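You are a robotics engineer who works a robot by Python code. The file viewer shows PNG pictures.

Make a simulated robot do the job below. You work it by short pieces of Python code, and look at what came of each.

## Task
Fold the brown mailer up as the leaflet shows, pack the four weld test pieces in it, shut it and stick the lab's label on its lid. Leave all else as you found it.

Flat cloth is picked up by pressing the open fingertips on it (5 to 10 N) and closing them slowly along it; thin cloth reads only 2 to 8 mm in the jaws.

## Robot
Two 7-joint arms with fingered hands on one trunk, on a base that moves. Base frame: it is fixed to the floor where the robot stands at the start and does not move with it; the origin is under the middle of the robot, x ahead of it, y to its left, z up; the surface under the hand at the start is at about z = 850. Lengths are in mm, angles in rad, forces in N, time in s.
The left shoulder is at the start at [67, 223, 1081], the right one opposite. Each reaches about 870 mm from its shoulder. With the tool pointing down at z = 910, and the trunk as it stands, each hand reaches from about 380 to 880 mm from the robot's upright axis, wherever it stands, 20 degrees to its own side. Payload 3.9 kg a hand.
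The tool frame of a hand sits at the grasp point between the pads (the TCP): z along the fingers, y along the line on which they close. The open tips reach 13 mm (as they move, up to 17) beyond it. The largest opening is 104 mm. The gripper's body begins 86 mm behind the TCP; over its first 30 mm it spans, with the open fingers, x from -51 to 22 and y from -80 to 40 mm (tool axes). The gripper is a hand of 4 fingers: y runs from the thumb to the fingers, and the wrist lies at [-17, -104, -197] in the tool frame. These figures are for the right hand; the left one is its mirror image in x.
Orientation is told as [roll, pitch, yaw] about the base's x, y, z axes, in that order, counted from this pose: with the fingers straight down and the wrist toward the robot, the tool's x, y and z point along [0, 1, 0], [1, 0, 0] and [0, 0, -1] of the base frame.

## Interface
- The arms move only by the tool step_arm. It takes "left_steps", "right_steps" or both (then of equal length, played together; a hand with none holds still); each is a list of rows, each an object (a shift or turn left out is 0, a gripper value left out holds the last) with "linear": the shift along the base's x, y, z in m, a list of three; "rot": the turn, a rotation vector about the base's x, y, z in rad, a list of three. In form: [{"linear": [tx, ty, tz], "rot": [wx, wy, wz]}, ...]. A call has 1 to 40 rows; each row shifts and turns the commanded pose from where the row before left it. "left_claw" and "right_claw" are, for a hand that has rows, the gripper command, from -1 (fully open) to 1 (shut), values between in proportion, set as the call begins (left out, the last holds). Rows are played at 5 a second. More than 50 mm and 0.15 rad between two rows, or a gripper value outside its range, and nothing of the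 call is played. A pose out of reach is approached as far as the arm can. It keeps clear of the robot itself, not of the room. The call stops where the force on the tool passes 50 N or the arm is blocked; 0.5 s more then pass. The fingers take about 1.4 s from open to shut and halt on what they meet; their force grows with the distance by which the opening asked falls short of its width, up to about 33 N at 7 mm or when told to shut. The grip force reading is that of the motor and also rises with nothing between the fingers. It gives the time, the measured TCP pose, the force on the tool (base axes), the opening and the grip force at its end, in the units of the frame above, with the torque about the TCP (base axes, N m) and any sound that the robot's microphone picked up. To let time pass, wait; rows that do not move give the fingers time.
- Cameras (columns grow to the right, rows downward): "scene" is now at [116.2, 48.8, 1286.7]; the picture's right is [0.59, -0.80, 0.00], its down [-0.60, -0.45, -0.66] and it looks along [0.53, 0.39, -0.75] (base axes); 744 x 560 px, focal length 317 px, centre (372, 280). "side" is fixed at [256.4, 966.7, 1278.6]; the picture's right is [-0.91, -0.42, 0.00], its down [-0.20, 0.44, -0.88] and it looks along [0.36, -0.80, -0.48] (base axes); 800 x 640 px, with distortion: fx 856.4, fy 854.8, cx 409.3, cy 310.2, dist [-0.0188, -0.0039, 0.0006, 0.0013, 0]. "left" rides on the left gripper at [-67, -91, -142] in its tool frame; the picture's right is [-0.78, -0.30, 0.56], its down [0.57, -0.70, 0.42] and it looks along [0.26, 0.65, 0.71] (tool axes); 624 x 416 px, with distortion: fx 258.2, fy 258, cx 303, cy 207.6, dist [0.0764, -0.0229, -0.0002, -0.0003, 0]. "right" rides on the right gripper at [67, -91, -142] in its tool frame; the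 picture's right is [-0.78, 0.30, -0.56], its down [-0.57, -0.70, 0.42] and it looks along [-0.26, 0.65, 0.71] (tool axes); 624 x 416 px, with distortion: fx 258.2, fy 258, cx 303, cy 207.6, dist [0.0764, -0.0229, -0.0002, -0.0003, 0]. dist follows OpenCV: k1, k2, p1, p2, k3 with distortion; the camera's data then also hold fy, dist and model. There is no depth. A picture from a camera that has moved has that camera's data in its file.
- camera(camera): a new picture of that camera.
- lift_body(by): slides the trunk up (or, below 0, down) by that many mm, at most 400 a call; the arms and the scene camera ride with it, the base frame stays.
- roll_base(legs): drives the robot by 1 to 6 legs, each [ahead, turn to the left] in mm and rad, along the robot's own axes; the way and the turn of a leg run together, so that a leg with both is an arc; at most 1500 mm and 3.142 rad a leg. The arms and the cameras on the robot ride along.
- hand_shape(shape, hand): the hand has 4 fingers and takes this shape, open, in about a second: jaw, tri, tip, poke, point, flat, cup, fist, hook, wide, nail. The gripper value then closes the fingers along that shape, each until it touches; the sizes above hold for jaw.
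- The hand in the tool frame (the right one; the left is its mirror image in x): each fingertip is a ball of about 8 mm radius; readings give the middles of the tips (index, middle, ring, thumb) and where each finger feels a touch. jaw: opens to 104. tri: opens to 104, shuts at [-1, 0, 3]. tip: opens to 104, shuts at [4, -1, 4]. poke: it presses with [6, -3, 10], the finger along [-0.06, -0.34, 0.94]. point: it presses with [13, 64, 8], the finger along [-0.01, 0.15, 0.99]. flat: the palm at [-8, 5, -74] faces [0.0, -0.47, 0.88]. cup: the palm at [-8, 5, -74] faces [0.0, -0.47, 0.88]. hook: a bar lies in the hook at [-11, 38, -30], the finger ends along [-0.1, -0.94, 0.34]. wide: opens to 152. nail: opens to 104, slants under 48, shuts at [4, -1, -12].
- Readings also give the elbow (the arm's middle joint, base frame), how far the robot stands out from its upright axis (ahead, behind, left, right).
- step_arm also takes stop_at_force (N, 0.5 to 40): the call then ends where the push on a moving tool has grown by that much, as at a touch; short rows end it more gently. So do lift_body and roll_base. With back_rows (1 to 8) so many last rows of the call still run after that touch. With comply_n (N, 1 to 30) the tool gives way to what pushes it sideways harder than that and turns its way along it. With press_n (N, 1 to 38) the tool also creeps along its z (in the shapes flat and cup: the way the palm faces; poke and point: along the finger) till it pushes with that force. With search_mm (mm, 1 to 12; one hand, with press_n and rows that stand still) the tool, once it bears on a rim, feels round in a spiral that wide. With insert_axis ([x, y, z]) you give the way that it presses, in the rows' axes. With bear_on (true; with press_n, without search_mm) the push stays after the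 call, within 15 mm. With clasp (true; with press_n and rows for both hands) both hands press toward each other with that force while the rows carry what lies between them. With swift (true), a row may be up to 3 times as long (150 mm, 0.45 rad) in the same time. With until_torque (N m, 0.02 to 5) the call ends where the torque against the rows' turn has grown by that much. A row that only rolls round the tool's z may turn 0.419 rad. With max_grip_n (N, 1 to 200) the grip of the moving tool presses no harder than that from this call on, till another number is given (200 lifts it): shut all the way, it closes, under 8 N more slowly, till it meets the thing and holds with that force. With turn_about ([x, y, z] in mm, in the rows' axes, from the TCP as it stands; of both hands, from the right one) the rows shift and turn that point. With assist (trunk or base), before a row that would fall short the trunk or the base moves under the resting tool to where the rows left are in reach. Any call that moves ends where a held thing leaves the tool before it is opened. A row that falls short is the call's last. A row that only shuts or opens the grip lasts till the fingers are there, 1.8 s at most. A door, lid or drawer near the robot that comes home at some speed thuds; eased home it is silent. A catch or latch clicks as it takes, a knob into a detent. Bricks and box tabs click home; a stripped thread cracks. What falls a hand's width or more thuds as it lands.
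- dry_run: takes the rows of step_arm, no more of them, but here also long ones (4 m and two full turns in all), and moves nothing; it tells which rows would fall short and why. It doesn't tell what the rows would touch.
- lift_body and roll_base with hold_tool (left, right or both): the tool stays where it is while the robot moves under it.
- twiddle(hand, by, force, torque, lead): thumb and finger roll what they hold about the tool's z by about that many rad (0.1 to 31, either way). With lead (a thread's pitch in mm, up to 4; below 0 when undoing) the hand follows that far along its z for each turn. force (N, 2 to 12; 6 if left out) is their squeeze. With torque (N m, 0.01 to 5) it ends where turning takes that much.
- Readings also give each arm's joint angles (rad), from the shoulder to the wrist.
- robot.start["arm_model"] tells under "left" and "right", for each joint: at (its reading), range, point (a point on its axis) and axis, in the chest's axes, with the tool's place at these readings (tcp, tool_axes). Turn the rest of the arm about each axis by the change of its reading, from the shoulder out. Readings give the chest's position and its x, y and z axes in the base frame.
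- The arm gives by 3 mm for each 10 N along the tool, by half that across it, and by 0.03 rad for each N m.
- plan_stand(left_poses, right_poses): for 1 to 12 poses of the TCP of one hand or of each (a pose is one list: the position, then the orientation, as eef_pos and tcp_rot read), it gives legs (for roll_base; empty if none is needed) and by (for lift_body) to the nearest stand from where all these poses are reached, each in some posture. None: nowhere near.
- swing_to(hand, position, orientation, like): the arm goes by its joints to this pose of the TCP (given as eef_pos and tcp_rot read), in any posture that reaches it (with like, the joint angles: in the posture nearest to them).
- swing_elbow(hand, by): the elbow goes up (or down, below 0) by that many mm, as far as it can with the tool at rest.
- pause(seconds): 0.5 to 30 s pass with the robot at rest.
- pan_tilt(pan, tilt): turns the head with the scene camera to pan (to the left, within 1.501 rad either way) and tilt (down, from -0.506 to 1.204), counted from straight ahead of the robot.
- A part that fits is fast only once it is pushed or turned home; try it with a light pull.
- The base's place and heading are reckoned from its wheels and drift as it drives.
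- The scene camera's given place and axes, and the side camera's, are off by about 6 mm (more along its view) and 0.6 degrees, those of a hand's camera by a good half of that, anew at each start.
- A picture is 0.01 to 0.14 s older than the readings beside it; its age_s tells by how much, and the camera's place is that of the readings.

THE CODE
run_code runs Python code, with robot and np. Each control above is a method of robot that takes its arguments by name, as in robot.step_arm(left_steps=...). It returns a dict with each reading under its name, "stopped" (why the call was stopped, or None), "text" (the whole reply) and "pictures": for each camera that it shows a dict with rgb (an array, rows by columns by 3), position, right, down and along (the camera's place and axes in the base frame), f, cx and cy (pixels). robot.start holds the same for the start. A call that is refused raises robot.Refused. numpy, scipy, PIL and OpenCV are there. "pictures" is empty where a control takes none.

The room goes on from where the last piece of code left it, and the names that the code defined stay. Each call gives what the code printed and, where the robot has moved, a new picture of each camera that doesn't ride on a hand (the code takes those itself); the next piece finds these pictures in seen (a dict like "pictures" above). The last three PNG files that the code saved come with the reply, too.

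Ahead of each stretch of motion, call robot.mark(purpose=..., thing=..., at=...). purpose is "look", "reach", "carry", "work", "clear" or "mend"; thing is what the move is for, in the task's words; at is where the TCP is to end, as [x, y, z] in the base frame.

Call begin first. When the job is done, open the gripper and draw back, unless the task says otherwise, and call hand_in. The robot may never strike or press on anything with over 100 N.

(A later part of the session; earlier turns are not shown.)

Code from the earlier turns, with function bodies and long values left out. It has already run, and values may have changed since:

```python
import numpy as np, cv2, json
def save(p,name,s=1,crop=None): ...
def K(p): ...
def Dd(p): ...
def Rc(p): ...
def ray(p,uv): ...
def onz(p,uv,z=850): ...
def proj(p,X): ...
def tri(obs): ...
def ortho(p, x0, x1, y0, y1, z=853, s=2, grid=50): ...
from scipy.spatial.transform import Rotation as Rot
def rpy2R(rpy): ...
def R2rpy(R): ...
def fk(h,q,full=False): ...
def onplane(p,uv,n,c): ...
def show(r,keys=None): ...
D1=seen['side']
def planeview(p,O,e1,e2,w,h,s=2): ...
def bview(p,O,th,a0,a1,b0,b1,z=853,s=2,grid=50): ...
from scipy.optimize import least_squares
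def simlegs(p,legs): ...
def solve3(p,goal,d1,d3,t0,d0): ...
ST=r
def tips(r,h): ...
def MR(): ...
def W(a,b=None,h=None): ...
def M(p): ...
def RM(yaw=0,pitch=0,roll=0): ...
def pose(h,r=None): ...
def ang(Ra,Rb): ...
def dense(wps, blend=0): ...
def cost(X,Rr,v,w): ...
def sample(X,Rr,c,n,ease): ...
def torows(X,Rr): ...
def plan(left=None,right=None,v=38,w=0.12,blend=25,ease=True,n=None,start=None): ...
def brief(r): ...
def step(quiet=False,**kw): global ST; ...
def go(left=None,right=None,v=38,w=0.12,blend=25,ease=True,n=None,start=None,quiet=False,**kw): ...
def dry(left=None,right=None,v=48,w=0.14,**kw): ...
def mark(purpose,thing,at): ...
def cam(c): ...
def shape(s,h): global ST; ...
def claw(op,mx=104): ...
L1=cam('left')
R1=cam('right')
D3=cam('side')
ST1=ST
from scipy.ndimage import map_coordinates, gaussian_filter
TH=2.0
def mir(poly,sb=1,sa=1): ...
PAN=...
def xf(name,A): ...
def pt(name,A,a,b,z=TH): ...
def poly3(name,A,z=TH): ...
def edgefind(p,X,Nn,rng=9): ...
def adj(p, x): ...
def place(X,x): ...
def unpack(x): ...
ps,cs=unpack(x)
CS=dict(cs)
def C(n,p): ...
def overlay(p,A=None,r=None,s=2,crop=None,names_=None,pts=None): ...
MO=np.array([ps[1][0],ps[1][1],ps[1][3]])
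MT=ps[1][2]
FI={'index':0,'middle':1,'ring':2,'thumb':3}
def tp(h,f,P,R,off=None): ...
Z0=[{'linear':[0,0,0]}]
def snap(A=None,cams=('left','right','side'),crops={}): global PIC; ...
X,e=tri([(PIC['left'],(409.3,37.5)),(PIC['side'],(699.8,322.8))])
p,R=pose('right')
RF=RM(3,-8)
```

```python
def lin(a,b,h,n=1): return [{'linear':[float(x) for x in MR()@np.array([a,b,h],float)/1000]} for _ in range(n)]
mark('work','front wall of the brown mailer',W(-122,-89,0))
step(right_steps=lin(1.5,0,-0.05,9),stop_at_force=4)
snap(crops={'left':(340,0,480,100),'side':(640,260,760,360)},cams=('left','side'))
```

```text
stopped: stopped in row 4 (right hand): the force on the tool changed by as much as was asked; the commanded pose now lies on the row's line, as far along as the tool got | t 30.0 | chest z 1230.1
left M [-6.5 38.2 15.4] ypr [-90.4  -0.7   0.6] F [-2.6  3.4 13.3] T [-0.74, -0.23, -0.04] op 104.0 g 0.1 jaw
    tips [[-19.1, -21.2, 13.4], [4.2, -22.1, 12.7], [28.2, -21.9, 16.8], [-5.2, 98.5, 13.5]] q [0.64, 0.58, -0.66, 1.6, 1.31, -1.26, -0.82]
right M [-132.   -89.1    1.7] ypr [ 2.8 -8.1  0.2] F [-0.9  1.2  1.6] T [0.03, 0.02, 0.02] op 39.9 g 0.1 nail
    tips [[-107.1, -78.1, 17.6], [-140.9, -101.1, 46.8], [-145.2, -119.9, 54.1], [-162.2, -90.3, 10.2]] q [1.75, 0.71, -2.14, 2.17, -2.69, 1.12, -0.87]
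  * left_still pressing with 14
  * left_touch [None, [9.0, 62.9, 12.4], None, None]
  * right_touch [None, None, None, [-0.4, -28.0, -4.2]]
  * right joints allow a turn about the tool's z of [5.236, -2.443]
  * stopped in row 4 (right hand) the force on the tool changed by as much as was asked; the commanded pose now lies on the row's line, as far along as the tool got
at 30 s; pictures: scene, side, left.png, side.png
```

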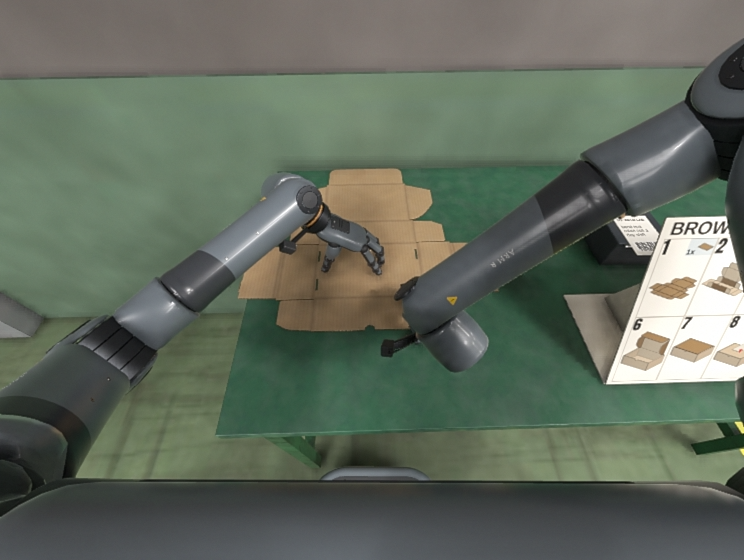

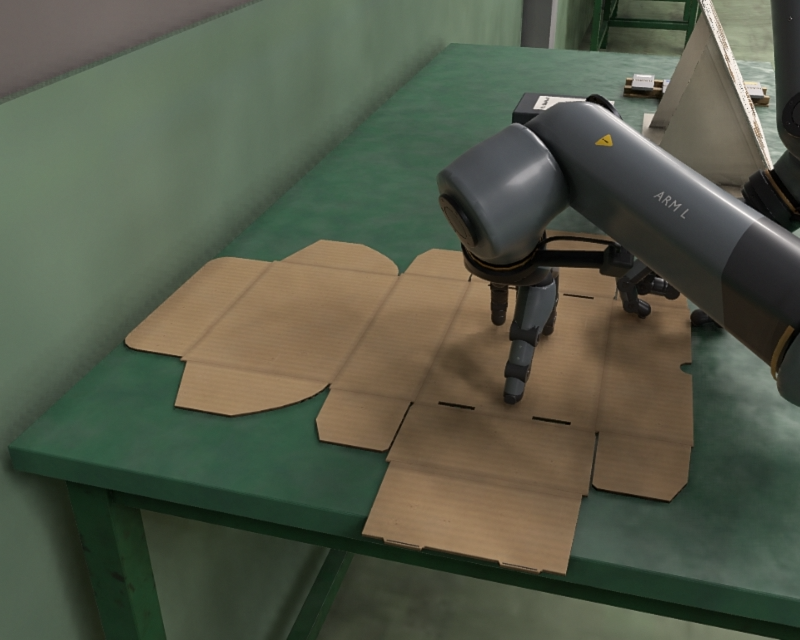

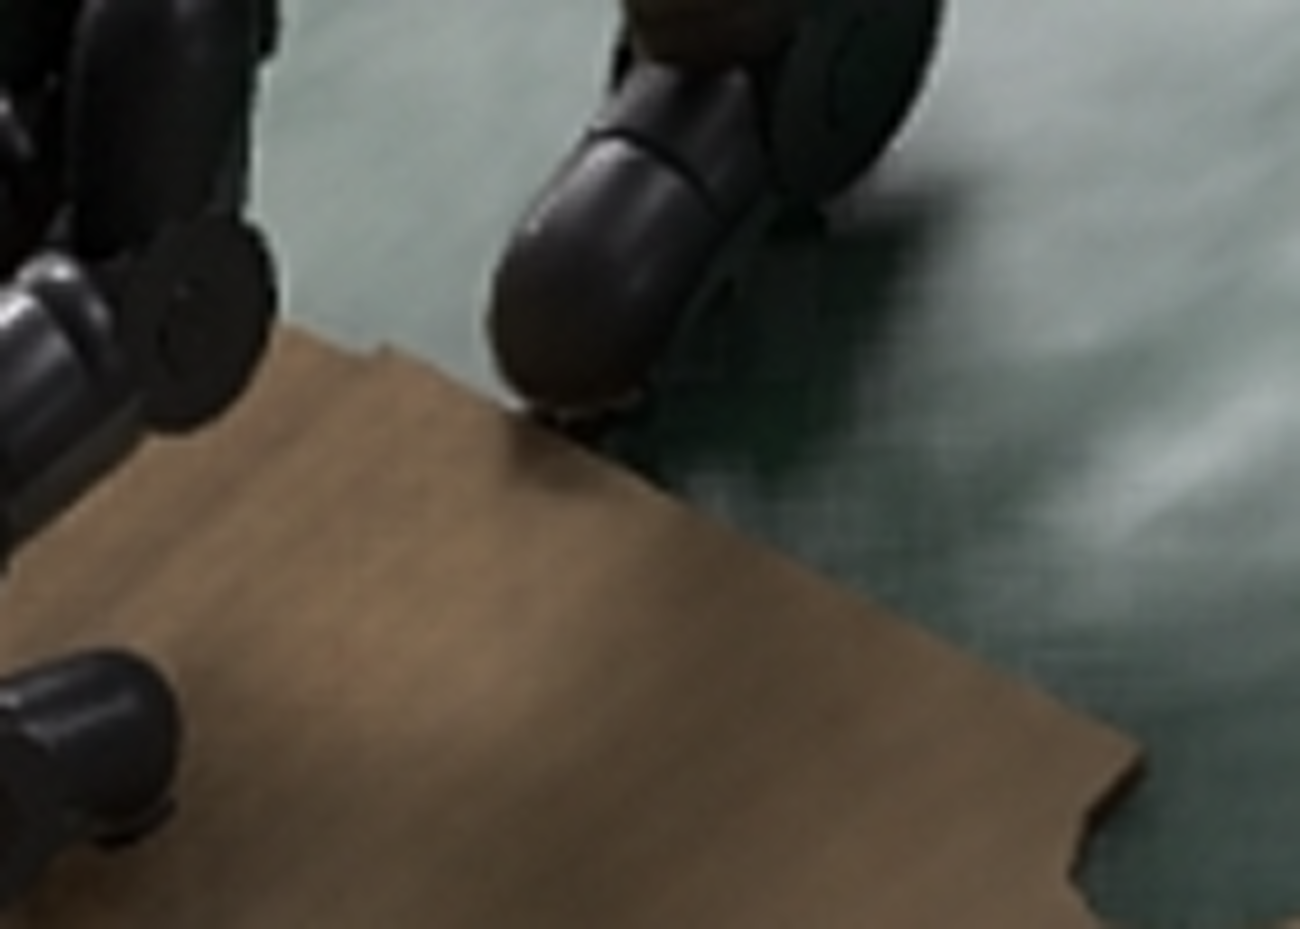

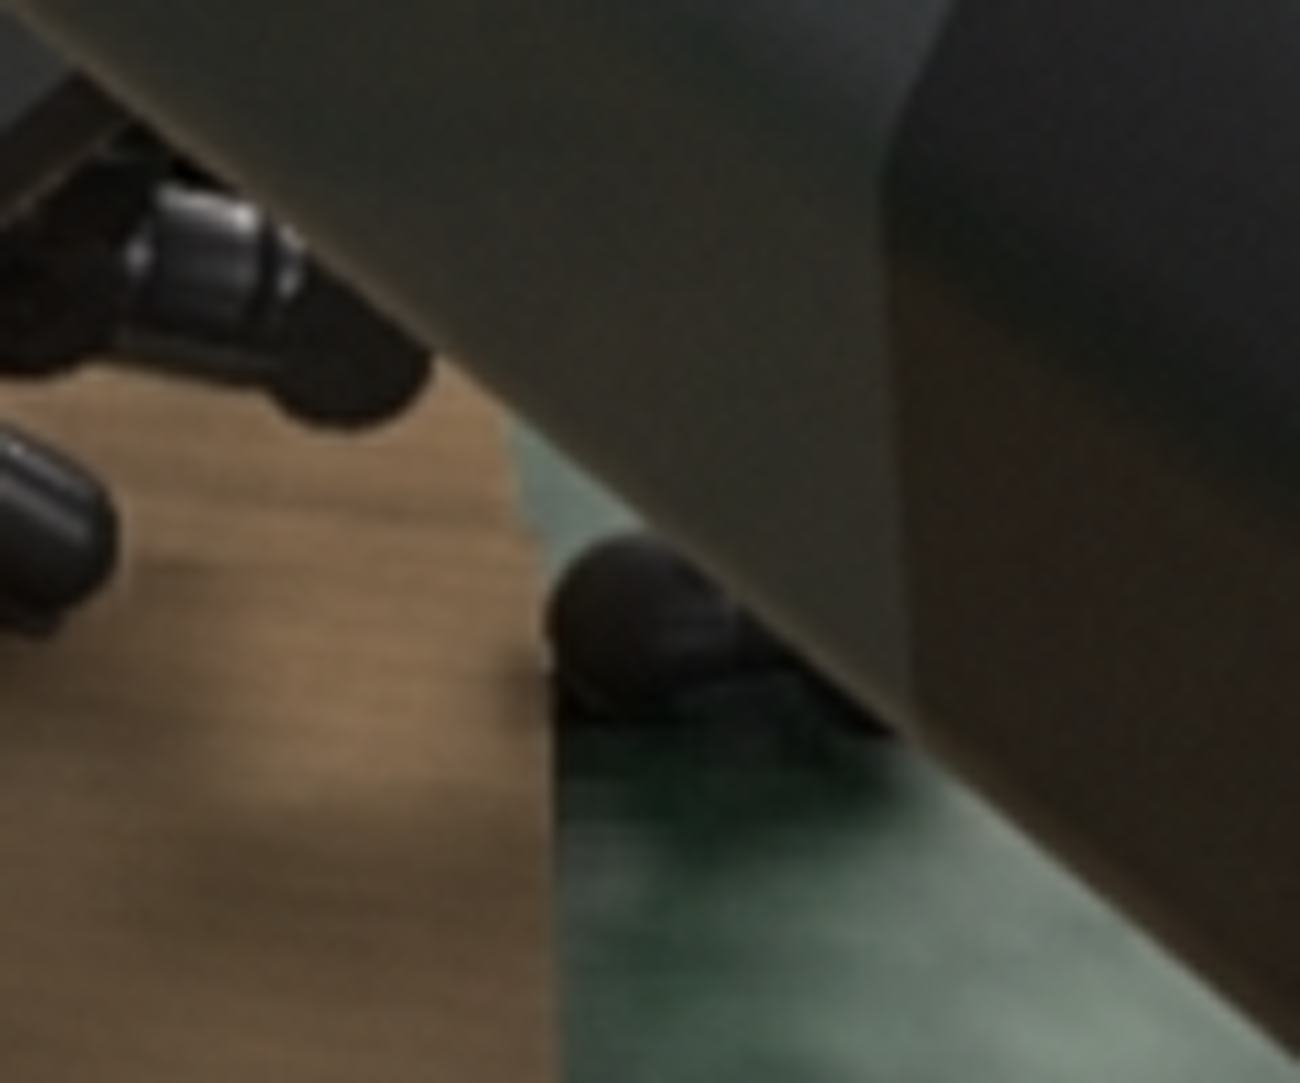

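```python
step(right_steps=lin(1.0,0,0,4)+Z0*2)
snap(crops={'left':(340,0,480,100),'side':(640,260,760,360)},cams=('left','side'))
```

```text
stopped: None | t 31.7 | chest z 1229.5
left M [-5.4 35.2 14. ] ypr [-90.   -0.7   0.7] F [ 1.2  1.3 12.7] T [-0.79, -0.22, 0.06] op 104.0 g 0.1 jaw
    tips [[-17.7, -24.2, 12.1], [6.2, -26.1, 10.9], [29.7, -24.5, 15.5], [-4.6, 95.6, 12.1]] q [0.64, 0.58, -0.66, 1.61, 1.31, -1.26, -0.81]
right M [-130.6  -90.2    0.2] ypr [ 2.7 -7.9 -0. ] F [-5.4 -1.3  1. ] T [0.01, 0.05, -0.02] op 40.6 g 0.1 nail
    tips [[-105.6, -79.2, 16.0], [-139.4, -102.1, 45.4], [-143.8, -120.9, 52.7], [-162.4, -90.3, 8.5]] q [1.75, 0.71, -2.14, 2.17, -2.69, 1.11, -0.88]
  * left_mean force [0.58, 2.12, 12.91]
  * left_still pressing with 14
  * left_touch [None, [8.1, 65.2, 12.3], None, None]
  * right_mean force [-5.19, -2.0, 1.76]
  * right_touch [None, None, None, [-3.0, -24.9, -4.7]]
  * right joints allow a turn about the tool's z of [5.236, -2.443]
at 32 s; pictures: scene, side, left.png, side.png
```

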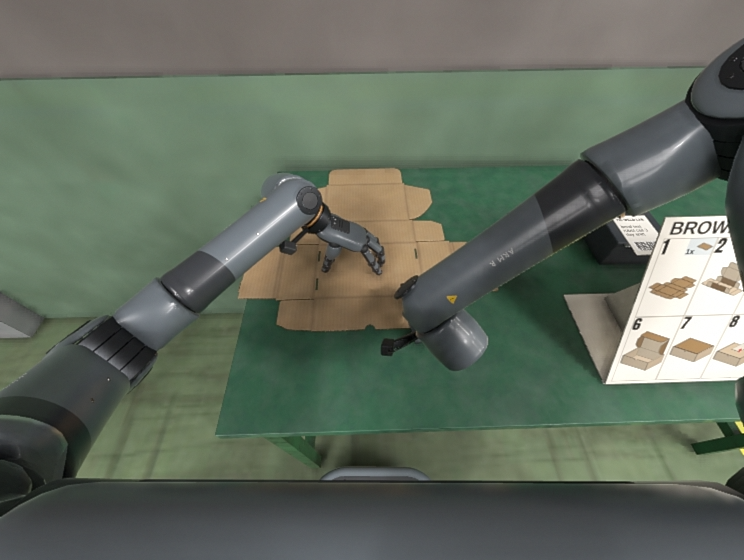

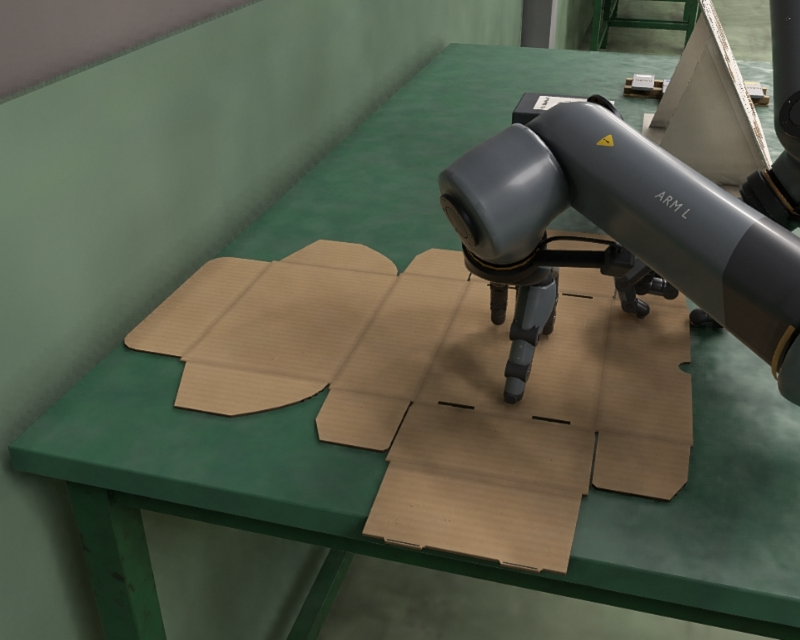

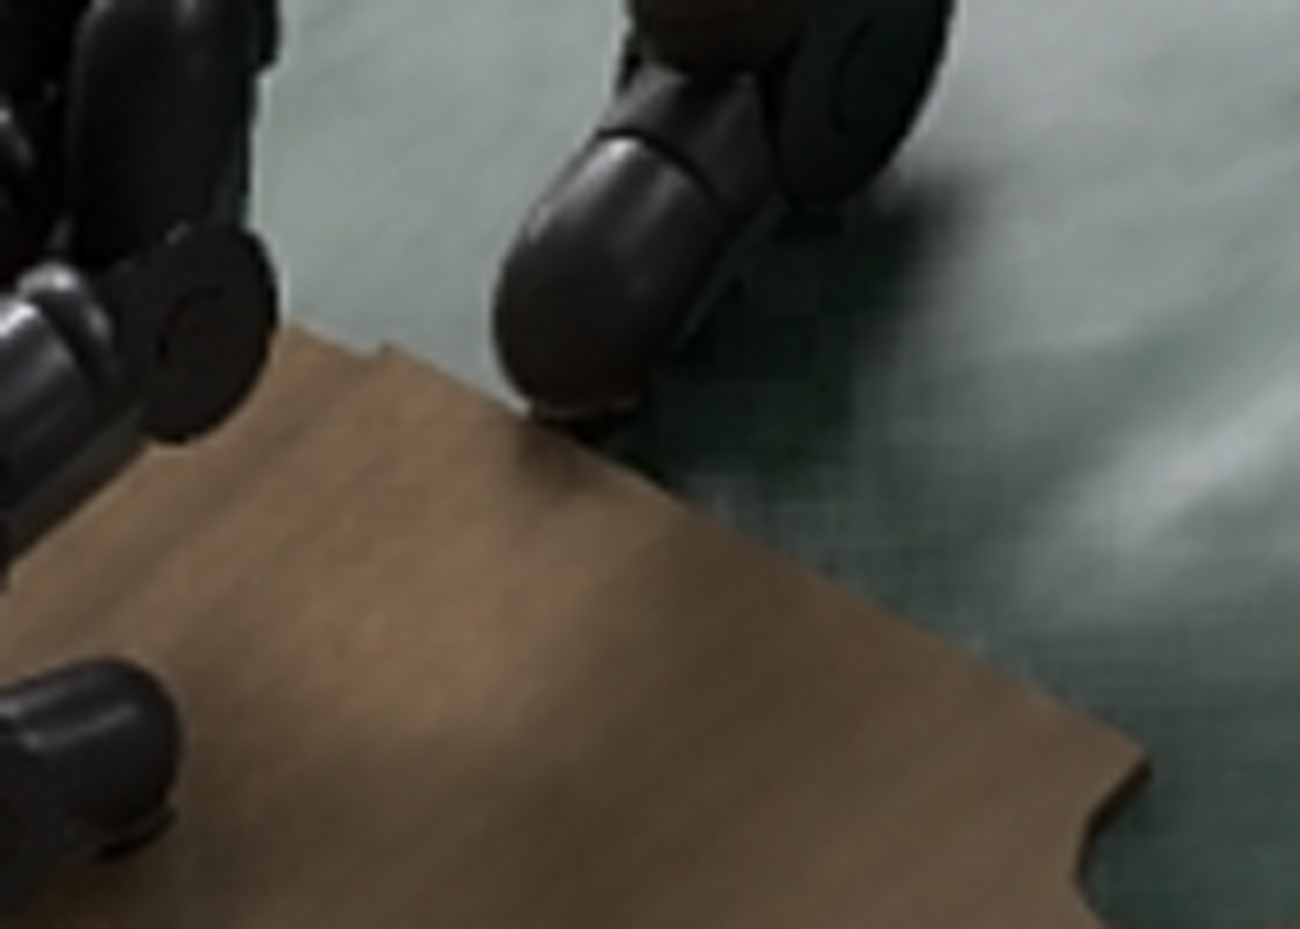

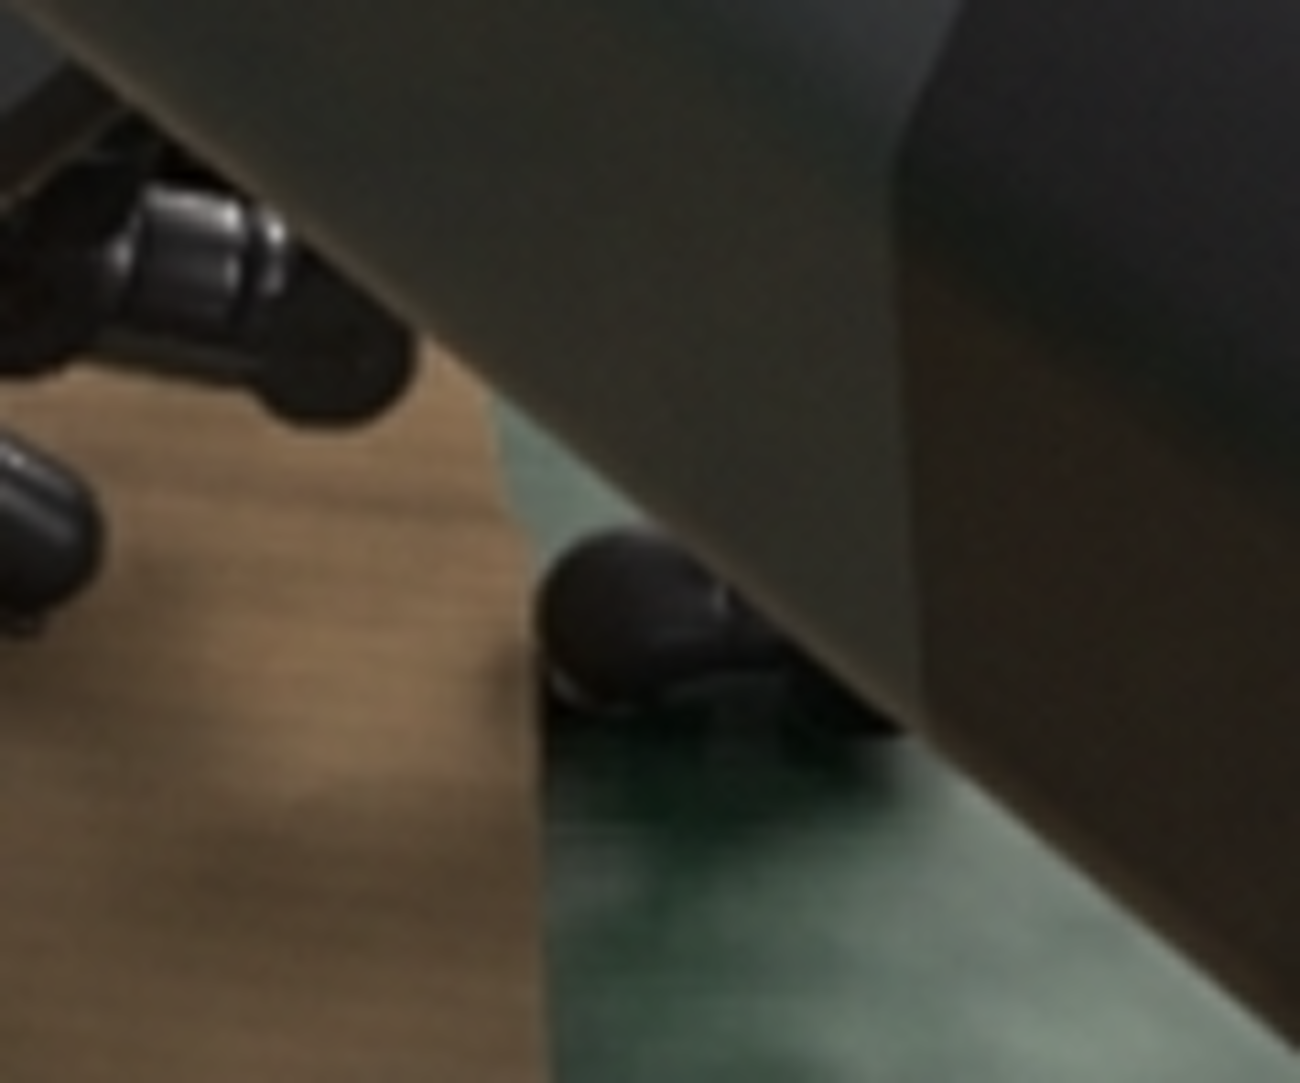

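```python
step(right_steps=lin(0.1,0,1.5,2)+lin(0.25,0,2,2)+lin(0.4,0,2.5,2)+Z0*2)
snap(crops={'left':(320,0,500,130),'side':(620,240,780,380)},cams=('left','side'))
```

```text
stopped: None | t 33.8 | chest z 1229.5
left M [-4.9 34.9 15.5] ypr [-90.   -1.1   0.7] F [ 2.8 -0.3 13.7] T [-0.84, -0.28, 0.08] op 104.0 g 0.1 jaw
    tips [[-17.1, -24.5, 13.9], [6.8, -25.1, 13.0], [30.2, -24.8, 17.4], [-4.1, 95.3, 13.2]] q [0.64, 0.57, -0.66, 1.61, 1.31, -1.26, -0.81]
right M [-128.7  -91.    11.3] ypr [ 2.8 -8.   0. ] F [-6.1  0.1 -1.5] T [0.02, -0.03, -0.01] op 40.2 g 0.1 nail
    tips [[-103.8, -79.9, 27.1], [-137.5, -102.8, 56.5], [-141.9, -121.6, 63.8], [-158.8, -92.7, 20.0]] q [1.78, 0.74, -2.14, 2.18, -2.66, 1.1, -0.89]
  * left_mean force [1.95, 0.79, 14.04]
  * left_still pressing with 14
  * left_touch [None, [8.2, 63.9, 12.2], None, None]
  * right_mean force [-5.02, -1.39, -1.21]
  * right_touch [None, None, None, [-4.8, -22.8, -4.7]]
  * right joints allow a turn about the tool's z of [5.236, -0.349]
at 34 s; pictures: scene, side, left.png, side.png
```

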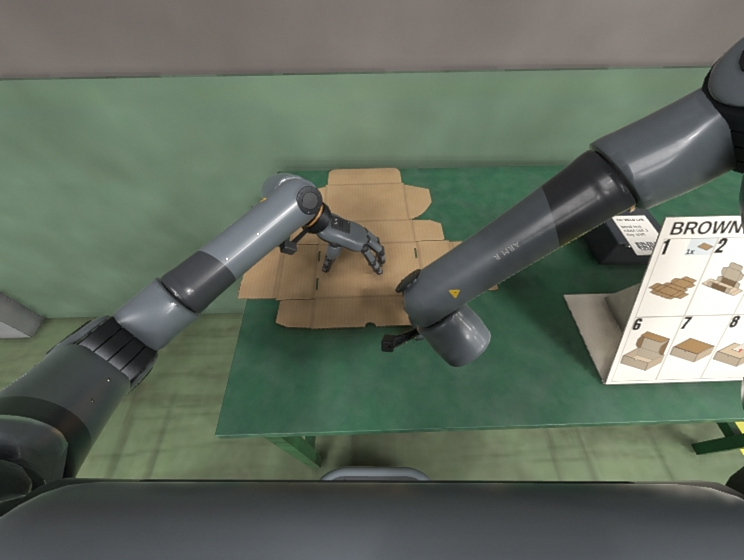

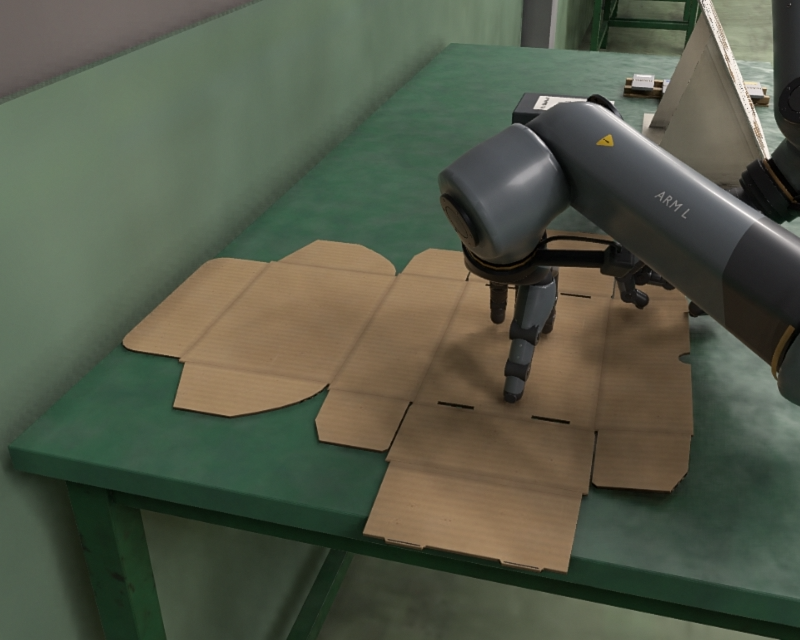

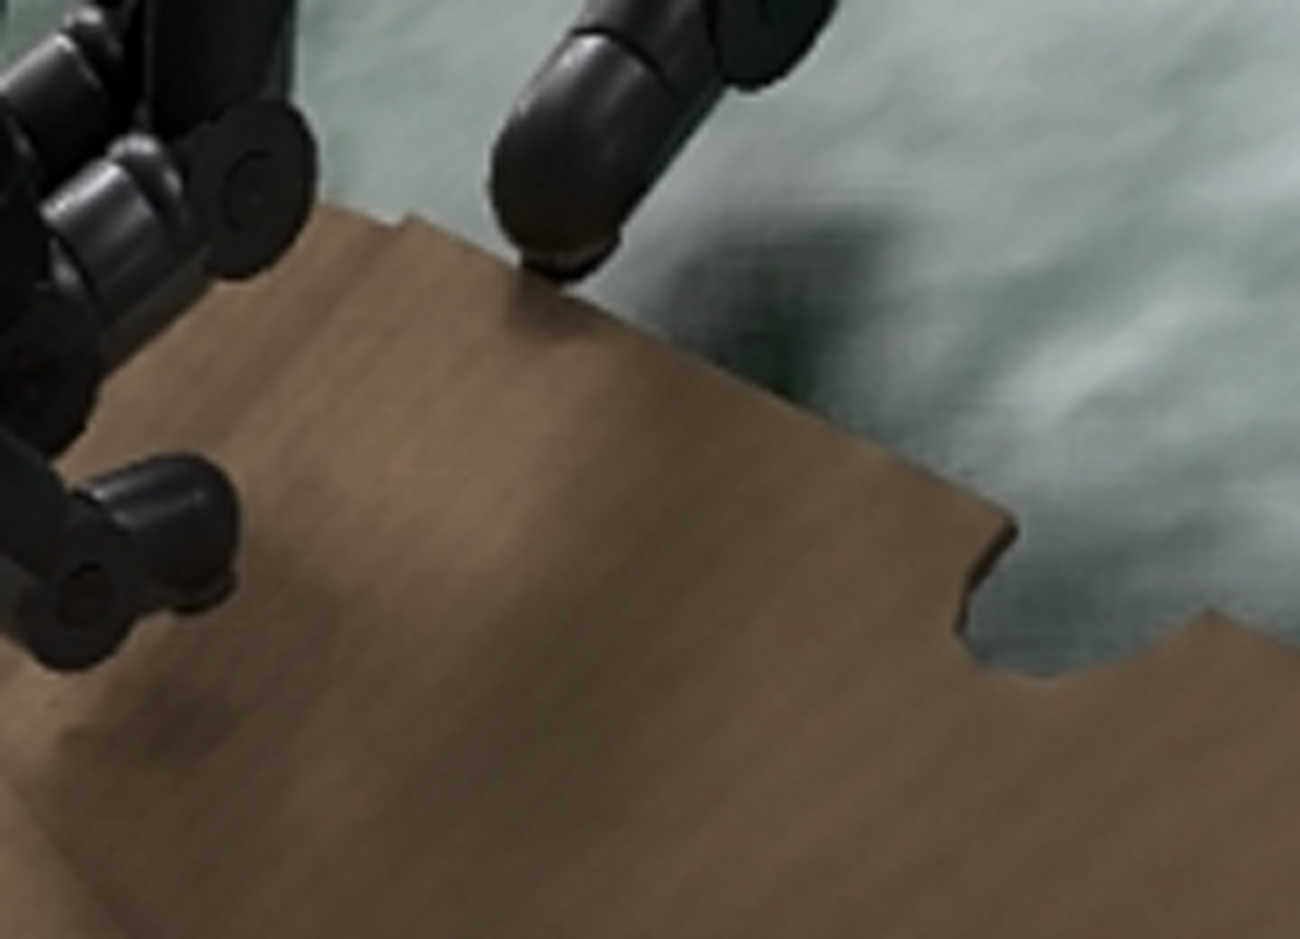

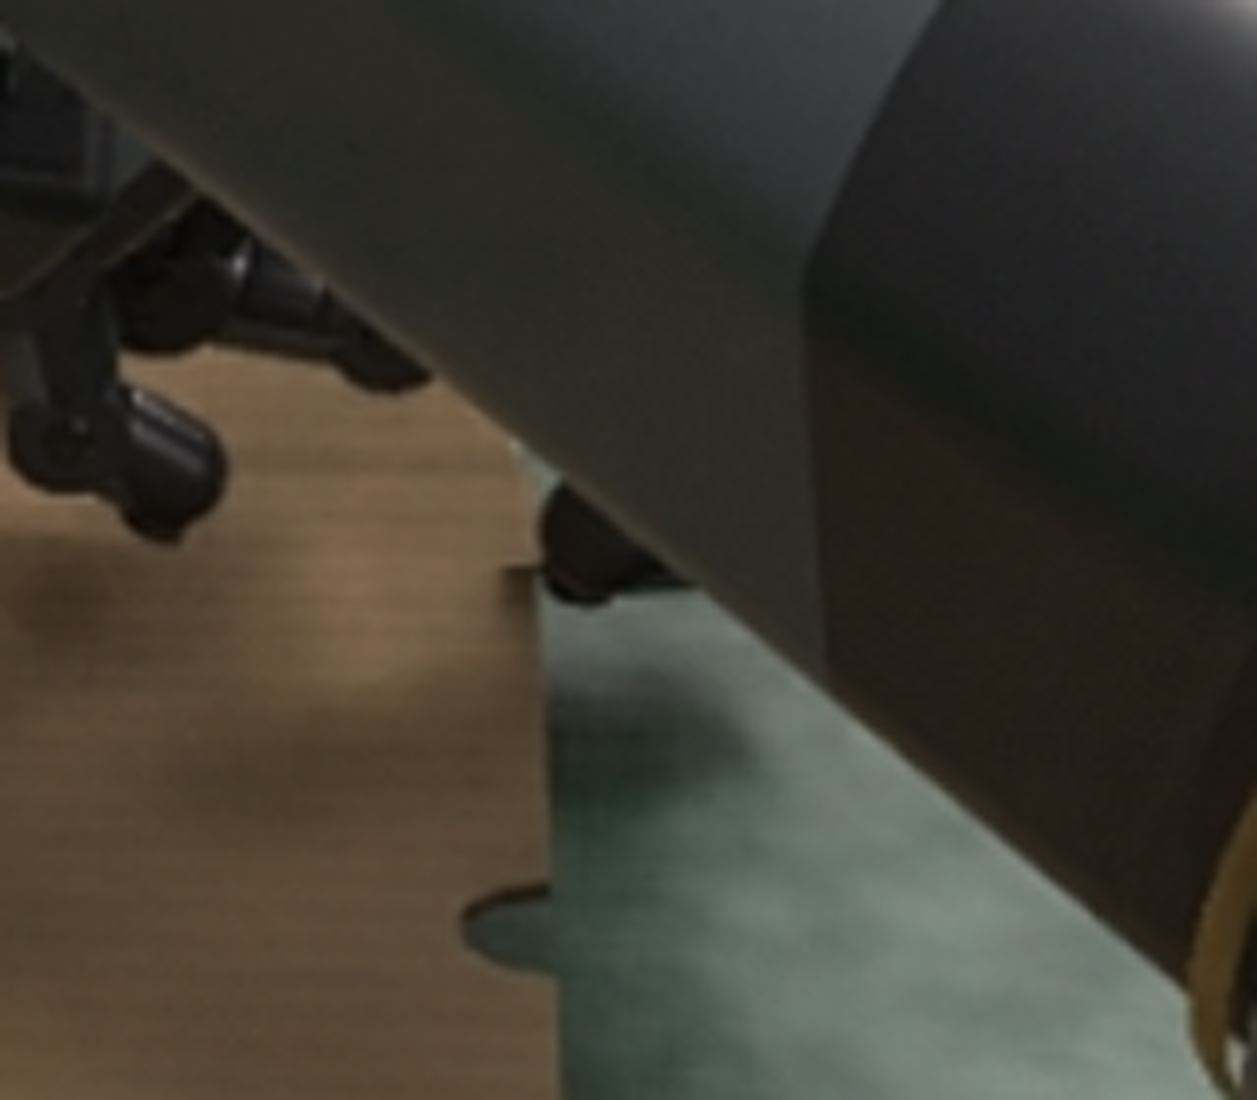

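```python
def arcrows(r0,r1,f0,f1,n,dirv=(-1,0)):
    # point on an arc about a floor crease; dirv = direction in which the flat panel points
    fs=np.radians(np.linspace(f0,f1,n+1));rs=np.linspace(r0,r1,n+1)
    P=np.c_[rs*np.cos(fs)*dirv[0],rs*np.cos(fs)*dirv[1],rs*np.sin(fs)]
    return [lin(*d)[0] for d in np.diff(P,axis=0)]
step(right_steps=arcrows(77.5,77.0,8.7,45,9)+Z0*2)
snap({'F':45},crops={'side':(380,180,800,560)},cams=('left','right','side'))
```

```text
stopped: None | t 37.1 | chest z 1229.5
left M [-4.6 34.4 15.4] ypr [-90.1  -1.    0.6] F [ 2.1 -0.2 13.9] T [-0.92, -0.28, 0.08] op 104.0 g 0.0 jaw
    tips [[-17.0, -25.0, 13.7], [7.0, -25.7, 12.8], [30.4, -25.5, 17.1], [-3.6, 94.8, 13.2]] q [0.64, 0.57, -0.66, 1.6, 1.31, -1.26, -0.82]
right M [-104.8  -88.7   55. ] ypr [ 2.8 -8.1  0.1] F [ 0.1 -0.3  0.4] T [-0.01, -0.01, -0.01] op 39.5 g 0.1 nail
    tips [[-79.9, -77.7, 70.9], [-113.7, -100.7, 100.1], [-118.1, -119.5, 107.4], [-135.6, -89.7, 63.6]] q [1.9, 0.82, -2.13, 2.19, -2.54, 1.01, -0.99]
  * left_mean force [1.33, -0.97, 14.3]
  * left_still pressing with 14
  * left_touch [None, [7.9, 62.6, 11.4], None, None]
  * right_mean force [0.05, -0.11, -0.21]
  * right joints allow a turn about the tool's z of [5.061, -2.443]
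at 37 s; pictures: scene, side, left.png, right.png, side.png
```

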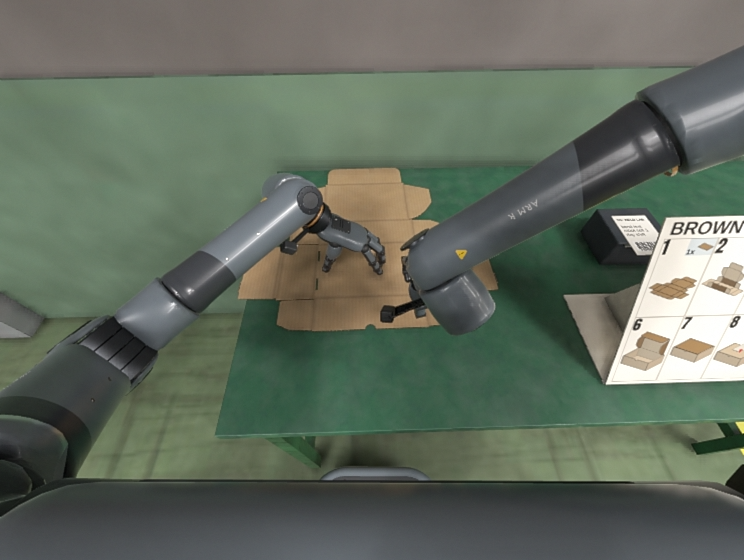

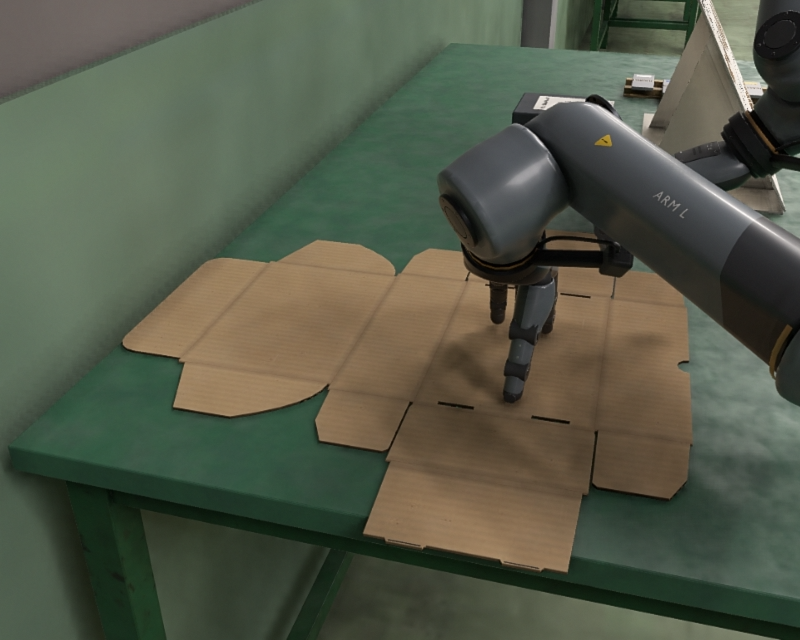

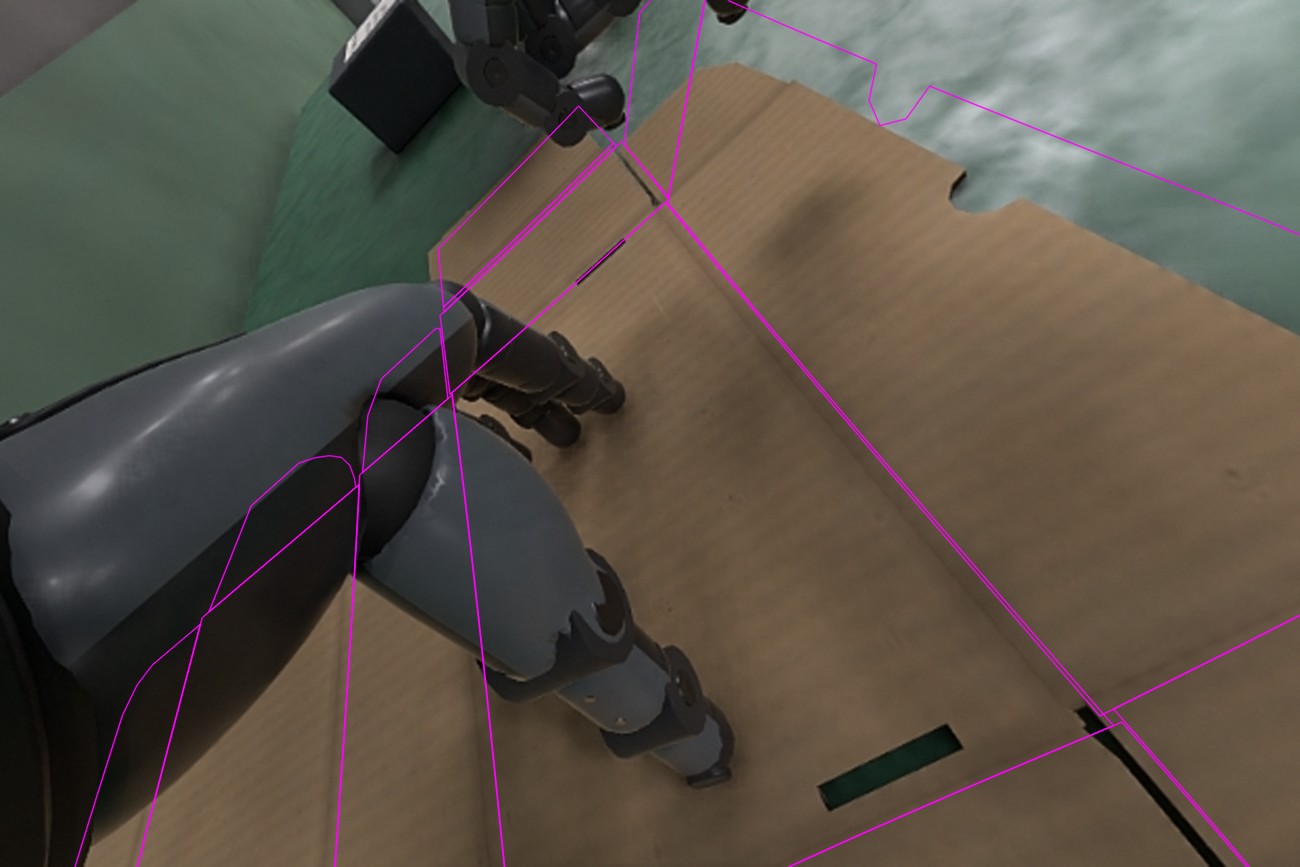

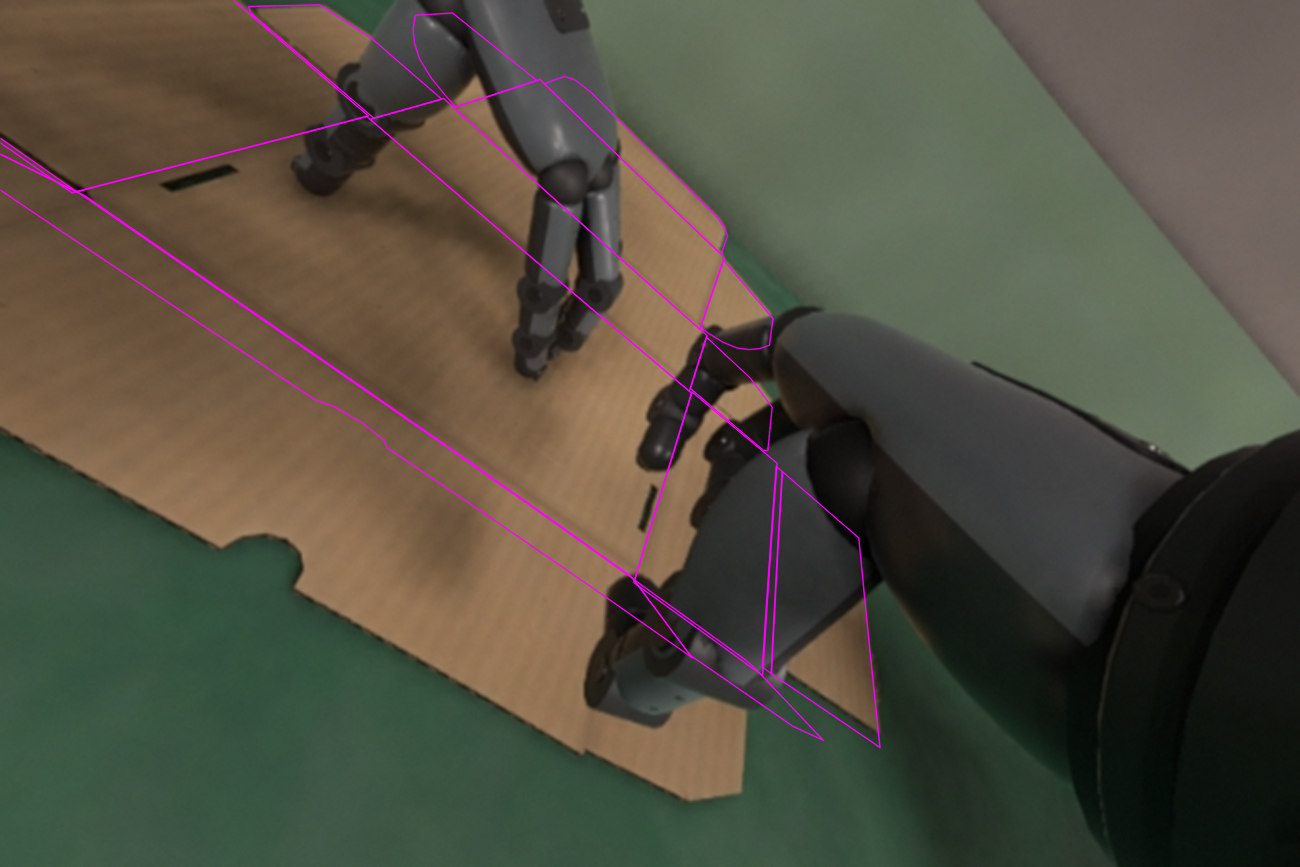

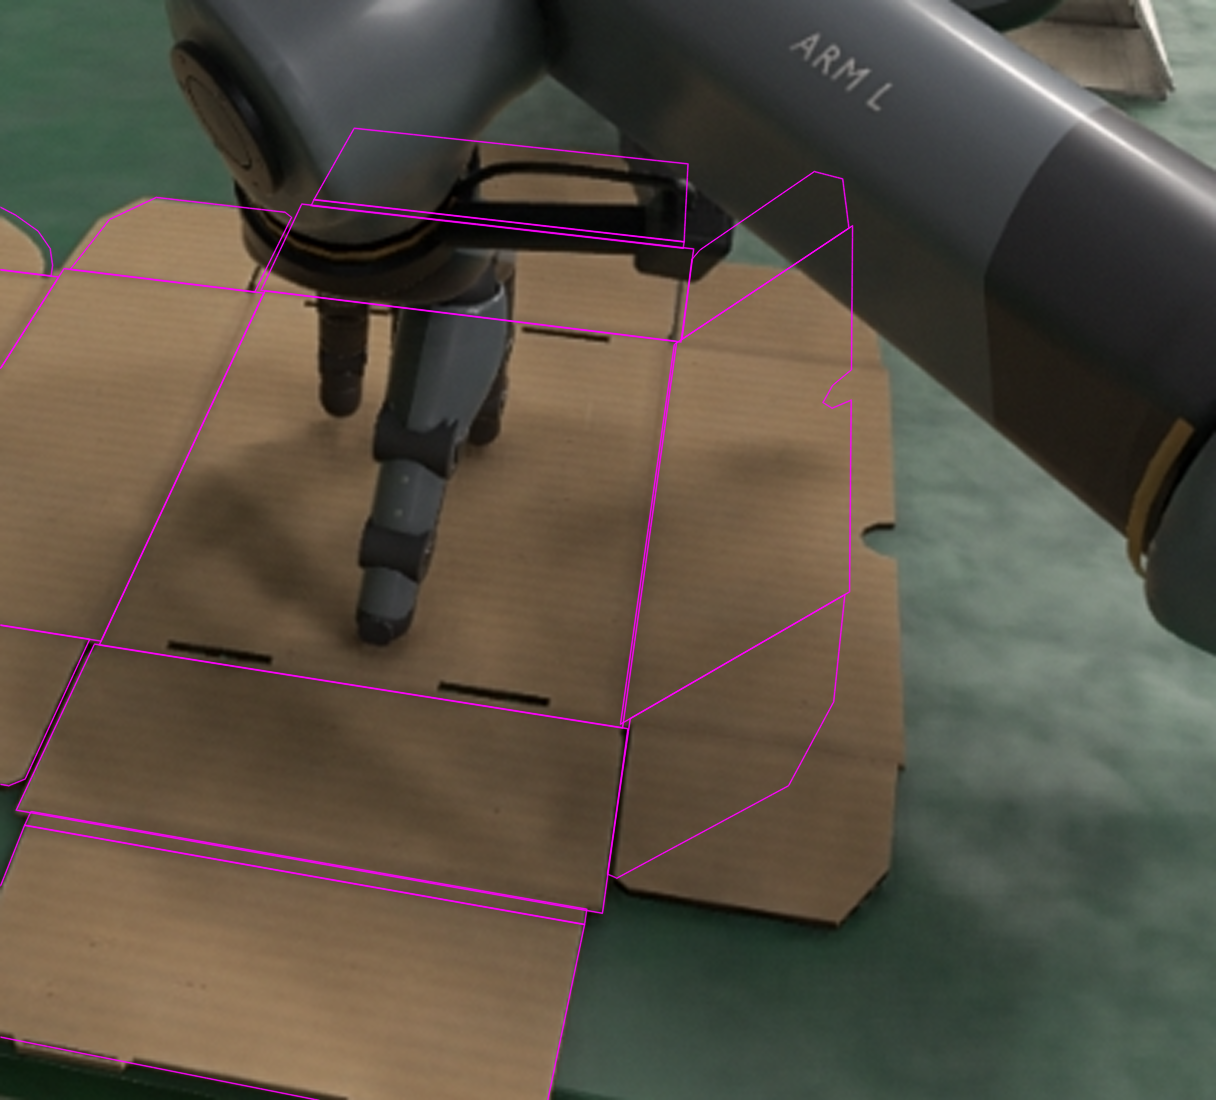

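```python
# free edges of every panel (flat coords) for outline fitting
FREE={'F':[((-154,14),(-154,114)),((-154,-14),(-154,-114))],'tuck':[((378.5,-80),(378.5,80)),((312,106.5),(354,106.5)),((312,-106.5),(354,-106.5))]}
for s,n in((1,'L'),(-1,'R')):
    for sa,e in((-1,'eF'),(1,'eB')):
        FREE[e+n]=[((86*sa,191.5*s),(133*sa,191.5*s)),((152.2*sa,124*s),(149.8*sa,162*s)),((148*sa,169*s),(138*sa,188.5*s))]
    FREE['d'+n]=[((226,181*s),(271,181*s)),((297,115*s),(276.5,177*s)),((189,161.4*s),(219,179.4*s))]
    FREE['i'+n]=[((-73.7,212*s),(-71.2,280*s)),((73.7,212*s),(71.2,280*s)),((-20,284*s),(20,284*s)),((59,284*s),(68,284*s)),((-59,284*s),(-68,284*s))]
    FREE['o'+n]=[((-78,126*s),(-78,197*s)),((78,126*s),(78,197*s))]
def samples(names_):
    out=[]
    for n in names_:
        cen=PAN[n][3].mean(0)
        for p,q in FREE[n]:
            p=np.array(p,float);q=np.array(q,float);t_=(q-p)/np.linalg.norm(q-p);nn=np.array([t_[1],-t_[0]]);nn*=np.sign(nn@((p+q)/2-cen))
            for f in np.linspace(0,1,max(2,int(np.linalg.norm(q-p)/6))): out.append((n,p*(1-f)+q*f,t_,nn))
    return out
def world_pts(S,A,pz,side=None):
    Rz=Rot.from_euler('z',pz[2]).as_matrix();O=np.array([pz[0],pz[1],MO[2]]);T={n:xf(n,A) for n in set(s[0] for s in S)}
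    X=[];Tg=[];Nn=[]
    for n,p,t_,nn in S:
        R_,tt=T[n];x=O+Rz@(R_@np.r_[p,TH/2]+tt);nz=Rz@R_[:,2]
        if side is not None: x=x+nz*np.sign(nz@(side-x))*TH/2
        X.append(x);Tg.append(Rz@R_@np.r_[t_,0]);Nn.append(Rz@R_@np.r_[nn,0])
    return np.array(X),np.array(Tg),np.array(Nn)
def edgefind2(p,X,Tg,Nn,rng):
    im=p['rgb'].astype(float);g=gaussian_filter(im[...,0]-0.6*im[...,2],0.6);br=gaussian_filter(im[...,0]-im[...,2],0.8)/(gaussian_filter(im.sum(2),0.8)+1)
    u0=proj(p,X);u1=proj(p,X+Nn);tg=proj(p,X+Tg)-u0
    n=np.c_[tg[:,1],-tg[:,0]];n/=np.linalg.norm(n,axis=1)[:,None];n*=np.sign(((u1-u0)*n).sum(1))[:,None]
    out=[];ts=np.arange(-rng,rng+.01,.25);front=(X-p['position'])@p['along']/np.linalg.norm(X-p['position'],axis=1)>0.55
    for i in range(len(X)):
        uv=u0[i]+ts[:,None]*n[i]
        if not front[i] or uv.min()<2 or uv[:,0].max()>g.shape[1]-3 or uv[:,1].max()>g.shape[0]-3: continue
        v=map_coordinates(g,uv.T[::-1],order=1);b=map_coordinates(br,uv.T[::-1],order=1)
        d=v[:-4]-v[4:];j=np.argmax(d)
        if d[j]<7 or j<6 or j>len(d)-7 or b[max(0,j-8)]<0.1: continue
        wts=np.maximum(d[j-4:j+5]-0.5*d[j],0);tt=(ts[j-2:j+7]*wts).sum()/wts.sum()
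        out.append((i,u0[i]+tt*n[i],n[i]))
    return out
def fit(pics,A,free,names_=None,posefree=True,rngs=(10,6,4),apply=True):
    global MO,MT
    S=samples(names_ or list(FREE));x=np.r_[MO[:2],MT,[A.get(k,0) for k in free]];x0=x.copy()
    def AA(x): return {**A,**dict(zip(free,x[3:]))}
    for rng in rngs:
        obs=[edgefind2(p,*world_pts(S,AA(x),x,p['position']),rng) for p in pics]
        def res(x,split=False):
            o=[]
            for p,ob in zip(pics,obs):
                if not ob: o.append(np.zeros(0));continue
                X=world_pts([S[a[0]] for a in ob],AA(x),x,p['position'])[0]
                o.append(((proj(p,X)-np.array([a[1] for a in ob]))*np.array([a[2] for a in ob])).sum(1))
            if split: return o
            return np.r_[np.concatenate(o),(x-x0)[:3]*np.array([1,1,200])*(0.02 if posefree else 1e3),(x-x0)[3:]*0.02]
        x=least_squares(res,x,loss='cauchy',f_scale=1.0,x_scale=np.r_[1,1,.005,np.ones(len(free))]).x
    print('shift',(np.r_[x[:2]-MO[:2],0]@MR())[:2],'turn %.2f'%np.degrees(x[2]-MT),{k:round(v,1) for k,v in zip(free,x[3:])},[(len(o),round(float(np.median(abs(o))),2) if len(o) else None) for o in res(x,True)])
    if apply: MO=np.r_[x[:2],MO[2]];MT=x[2]
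    return AA(x)
AN=fit([PIC['side']],{'F':2},['F'],[k for k in FREE if k[0]!='o'])
_=fit([PIC['right']],{'F':2},['F'],[k for k in FREE if k[0]!='o'],apply=False)
```

```text
shift [ 1.8 -1.3] turn 0.54 {'F': np.float64(-0.3)} [(207, 0.41)]
shift [2.3 0.7] turn 0.10 {'F': np.float64(-0.4)} [(97, 0.18)]
at 37 s; pictures: none, as the robot has not moved
```

```python
a_=D1['rgb'][340:520,580:720];b_=PIC['side']['rgb'][340:520,580:720]
save(np.hstack([a_,b_]),'a.png',5)
save(PIC['right'],'b.png',5,(40,200,330,400))
```

```text
at 37 s; pictures: a.png, b.png
```

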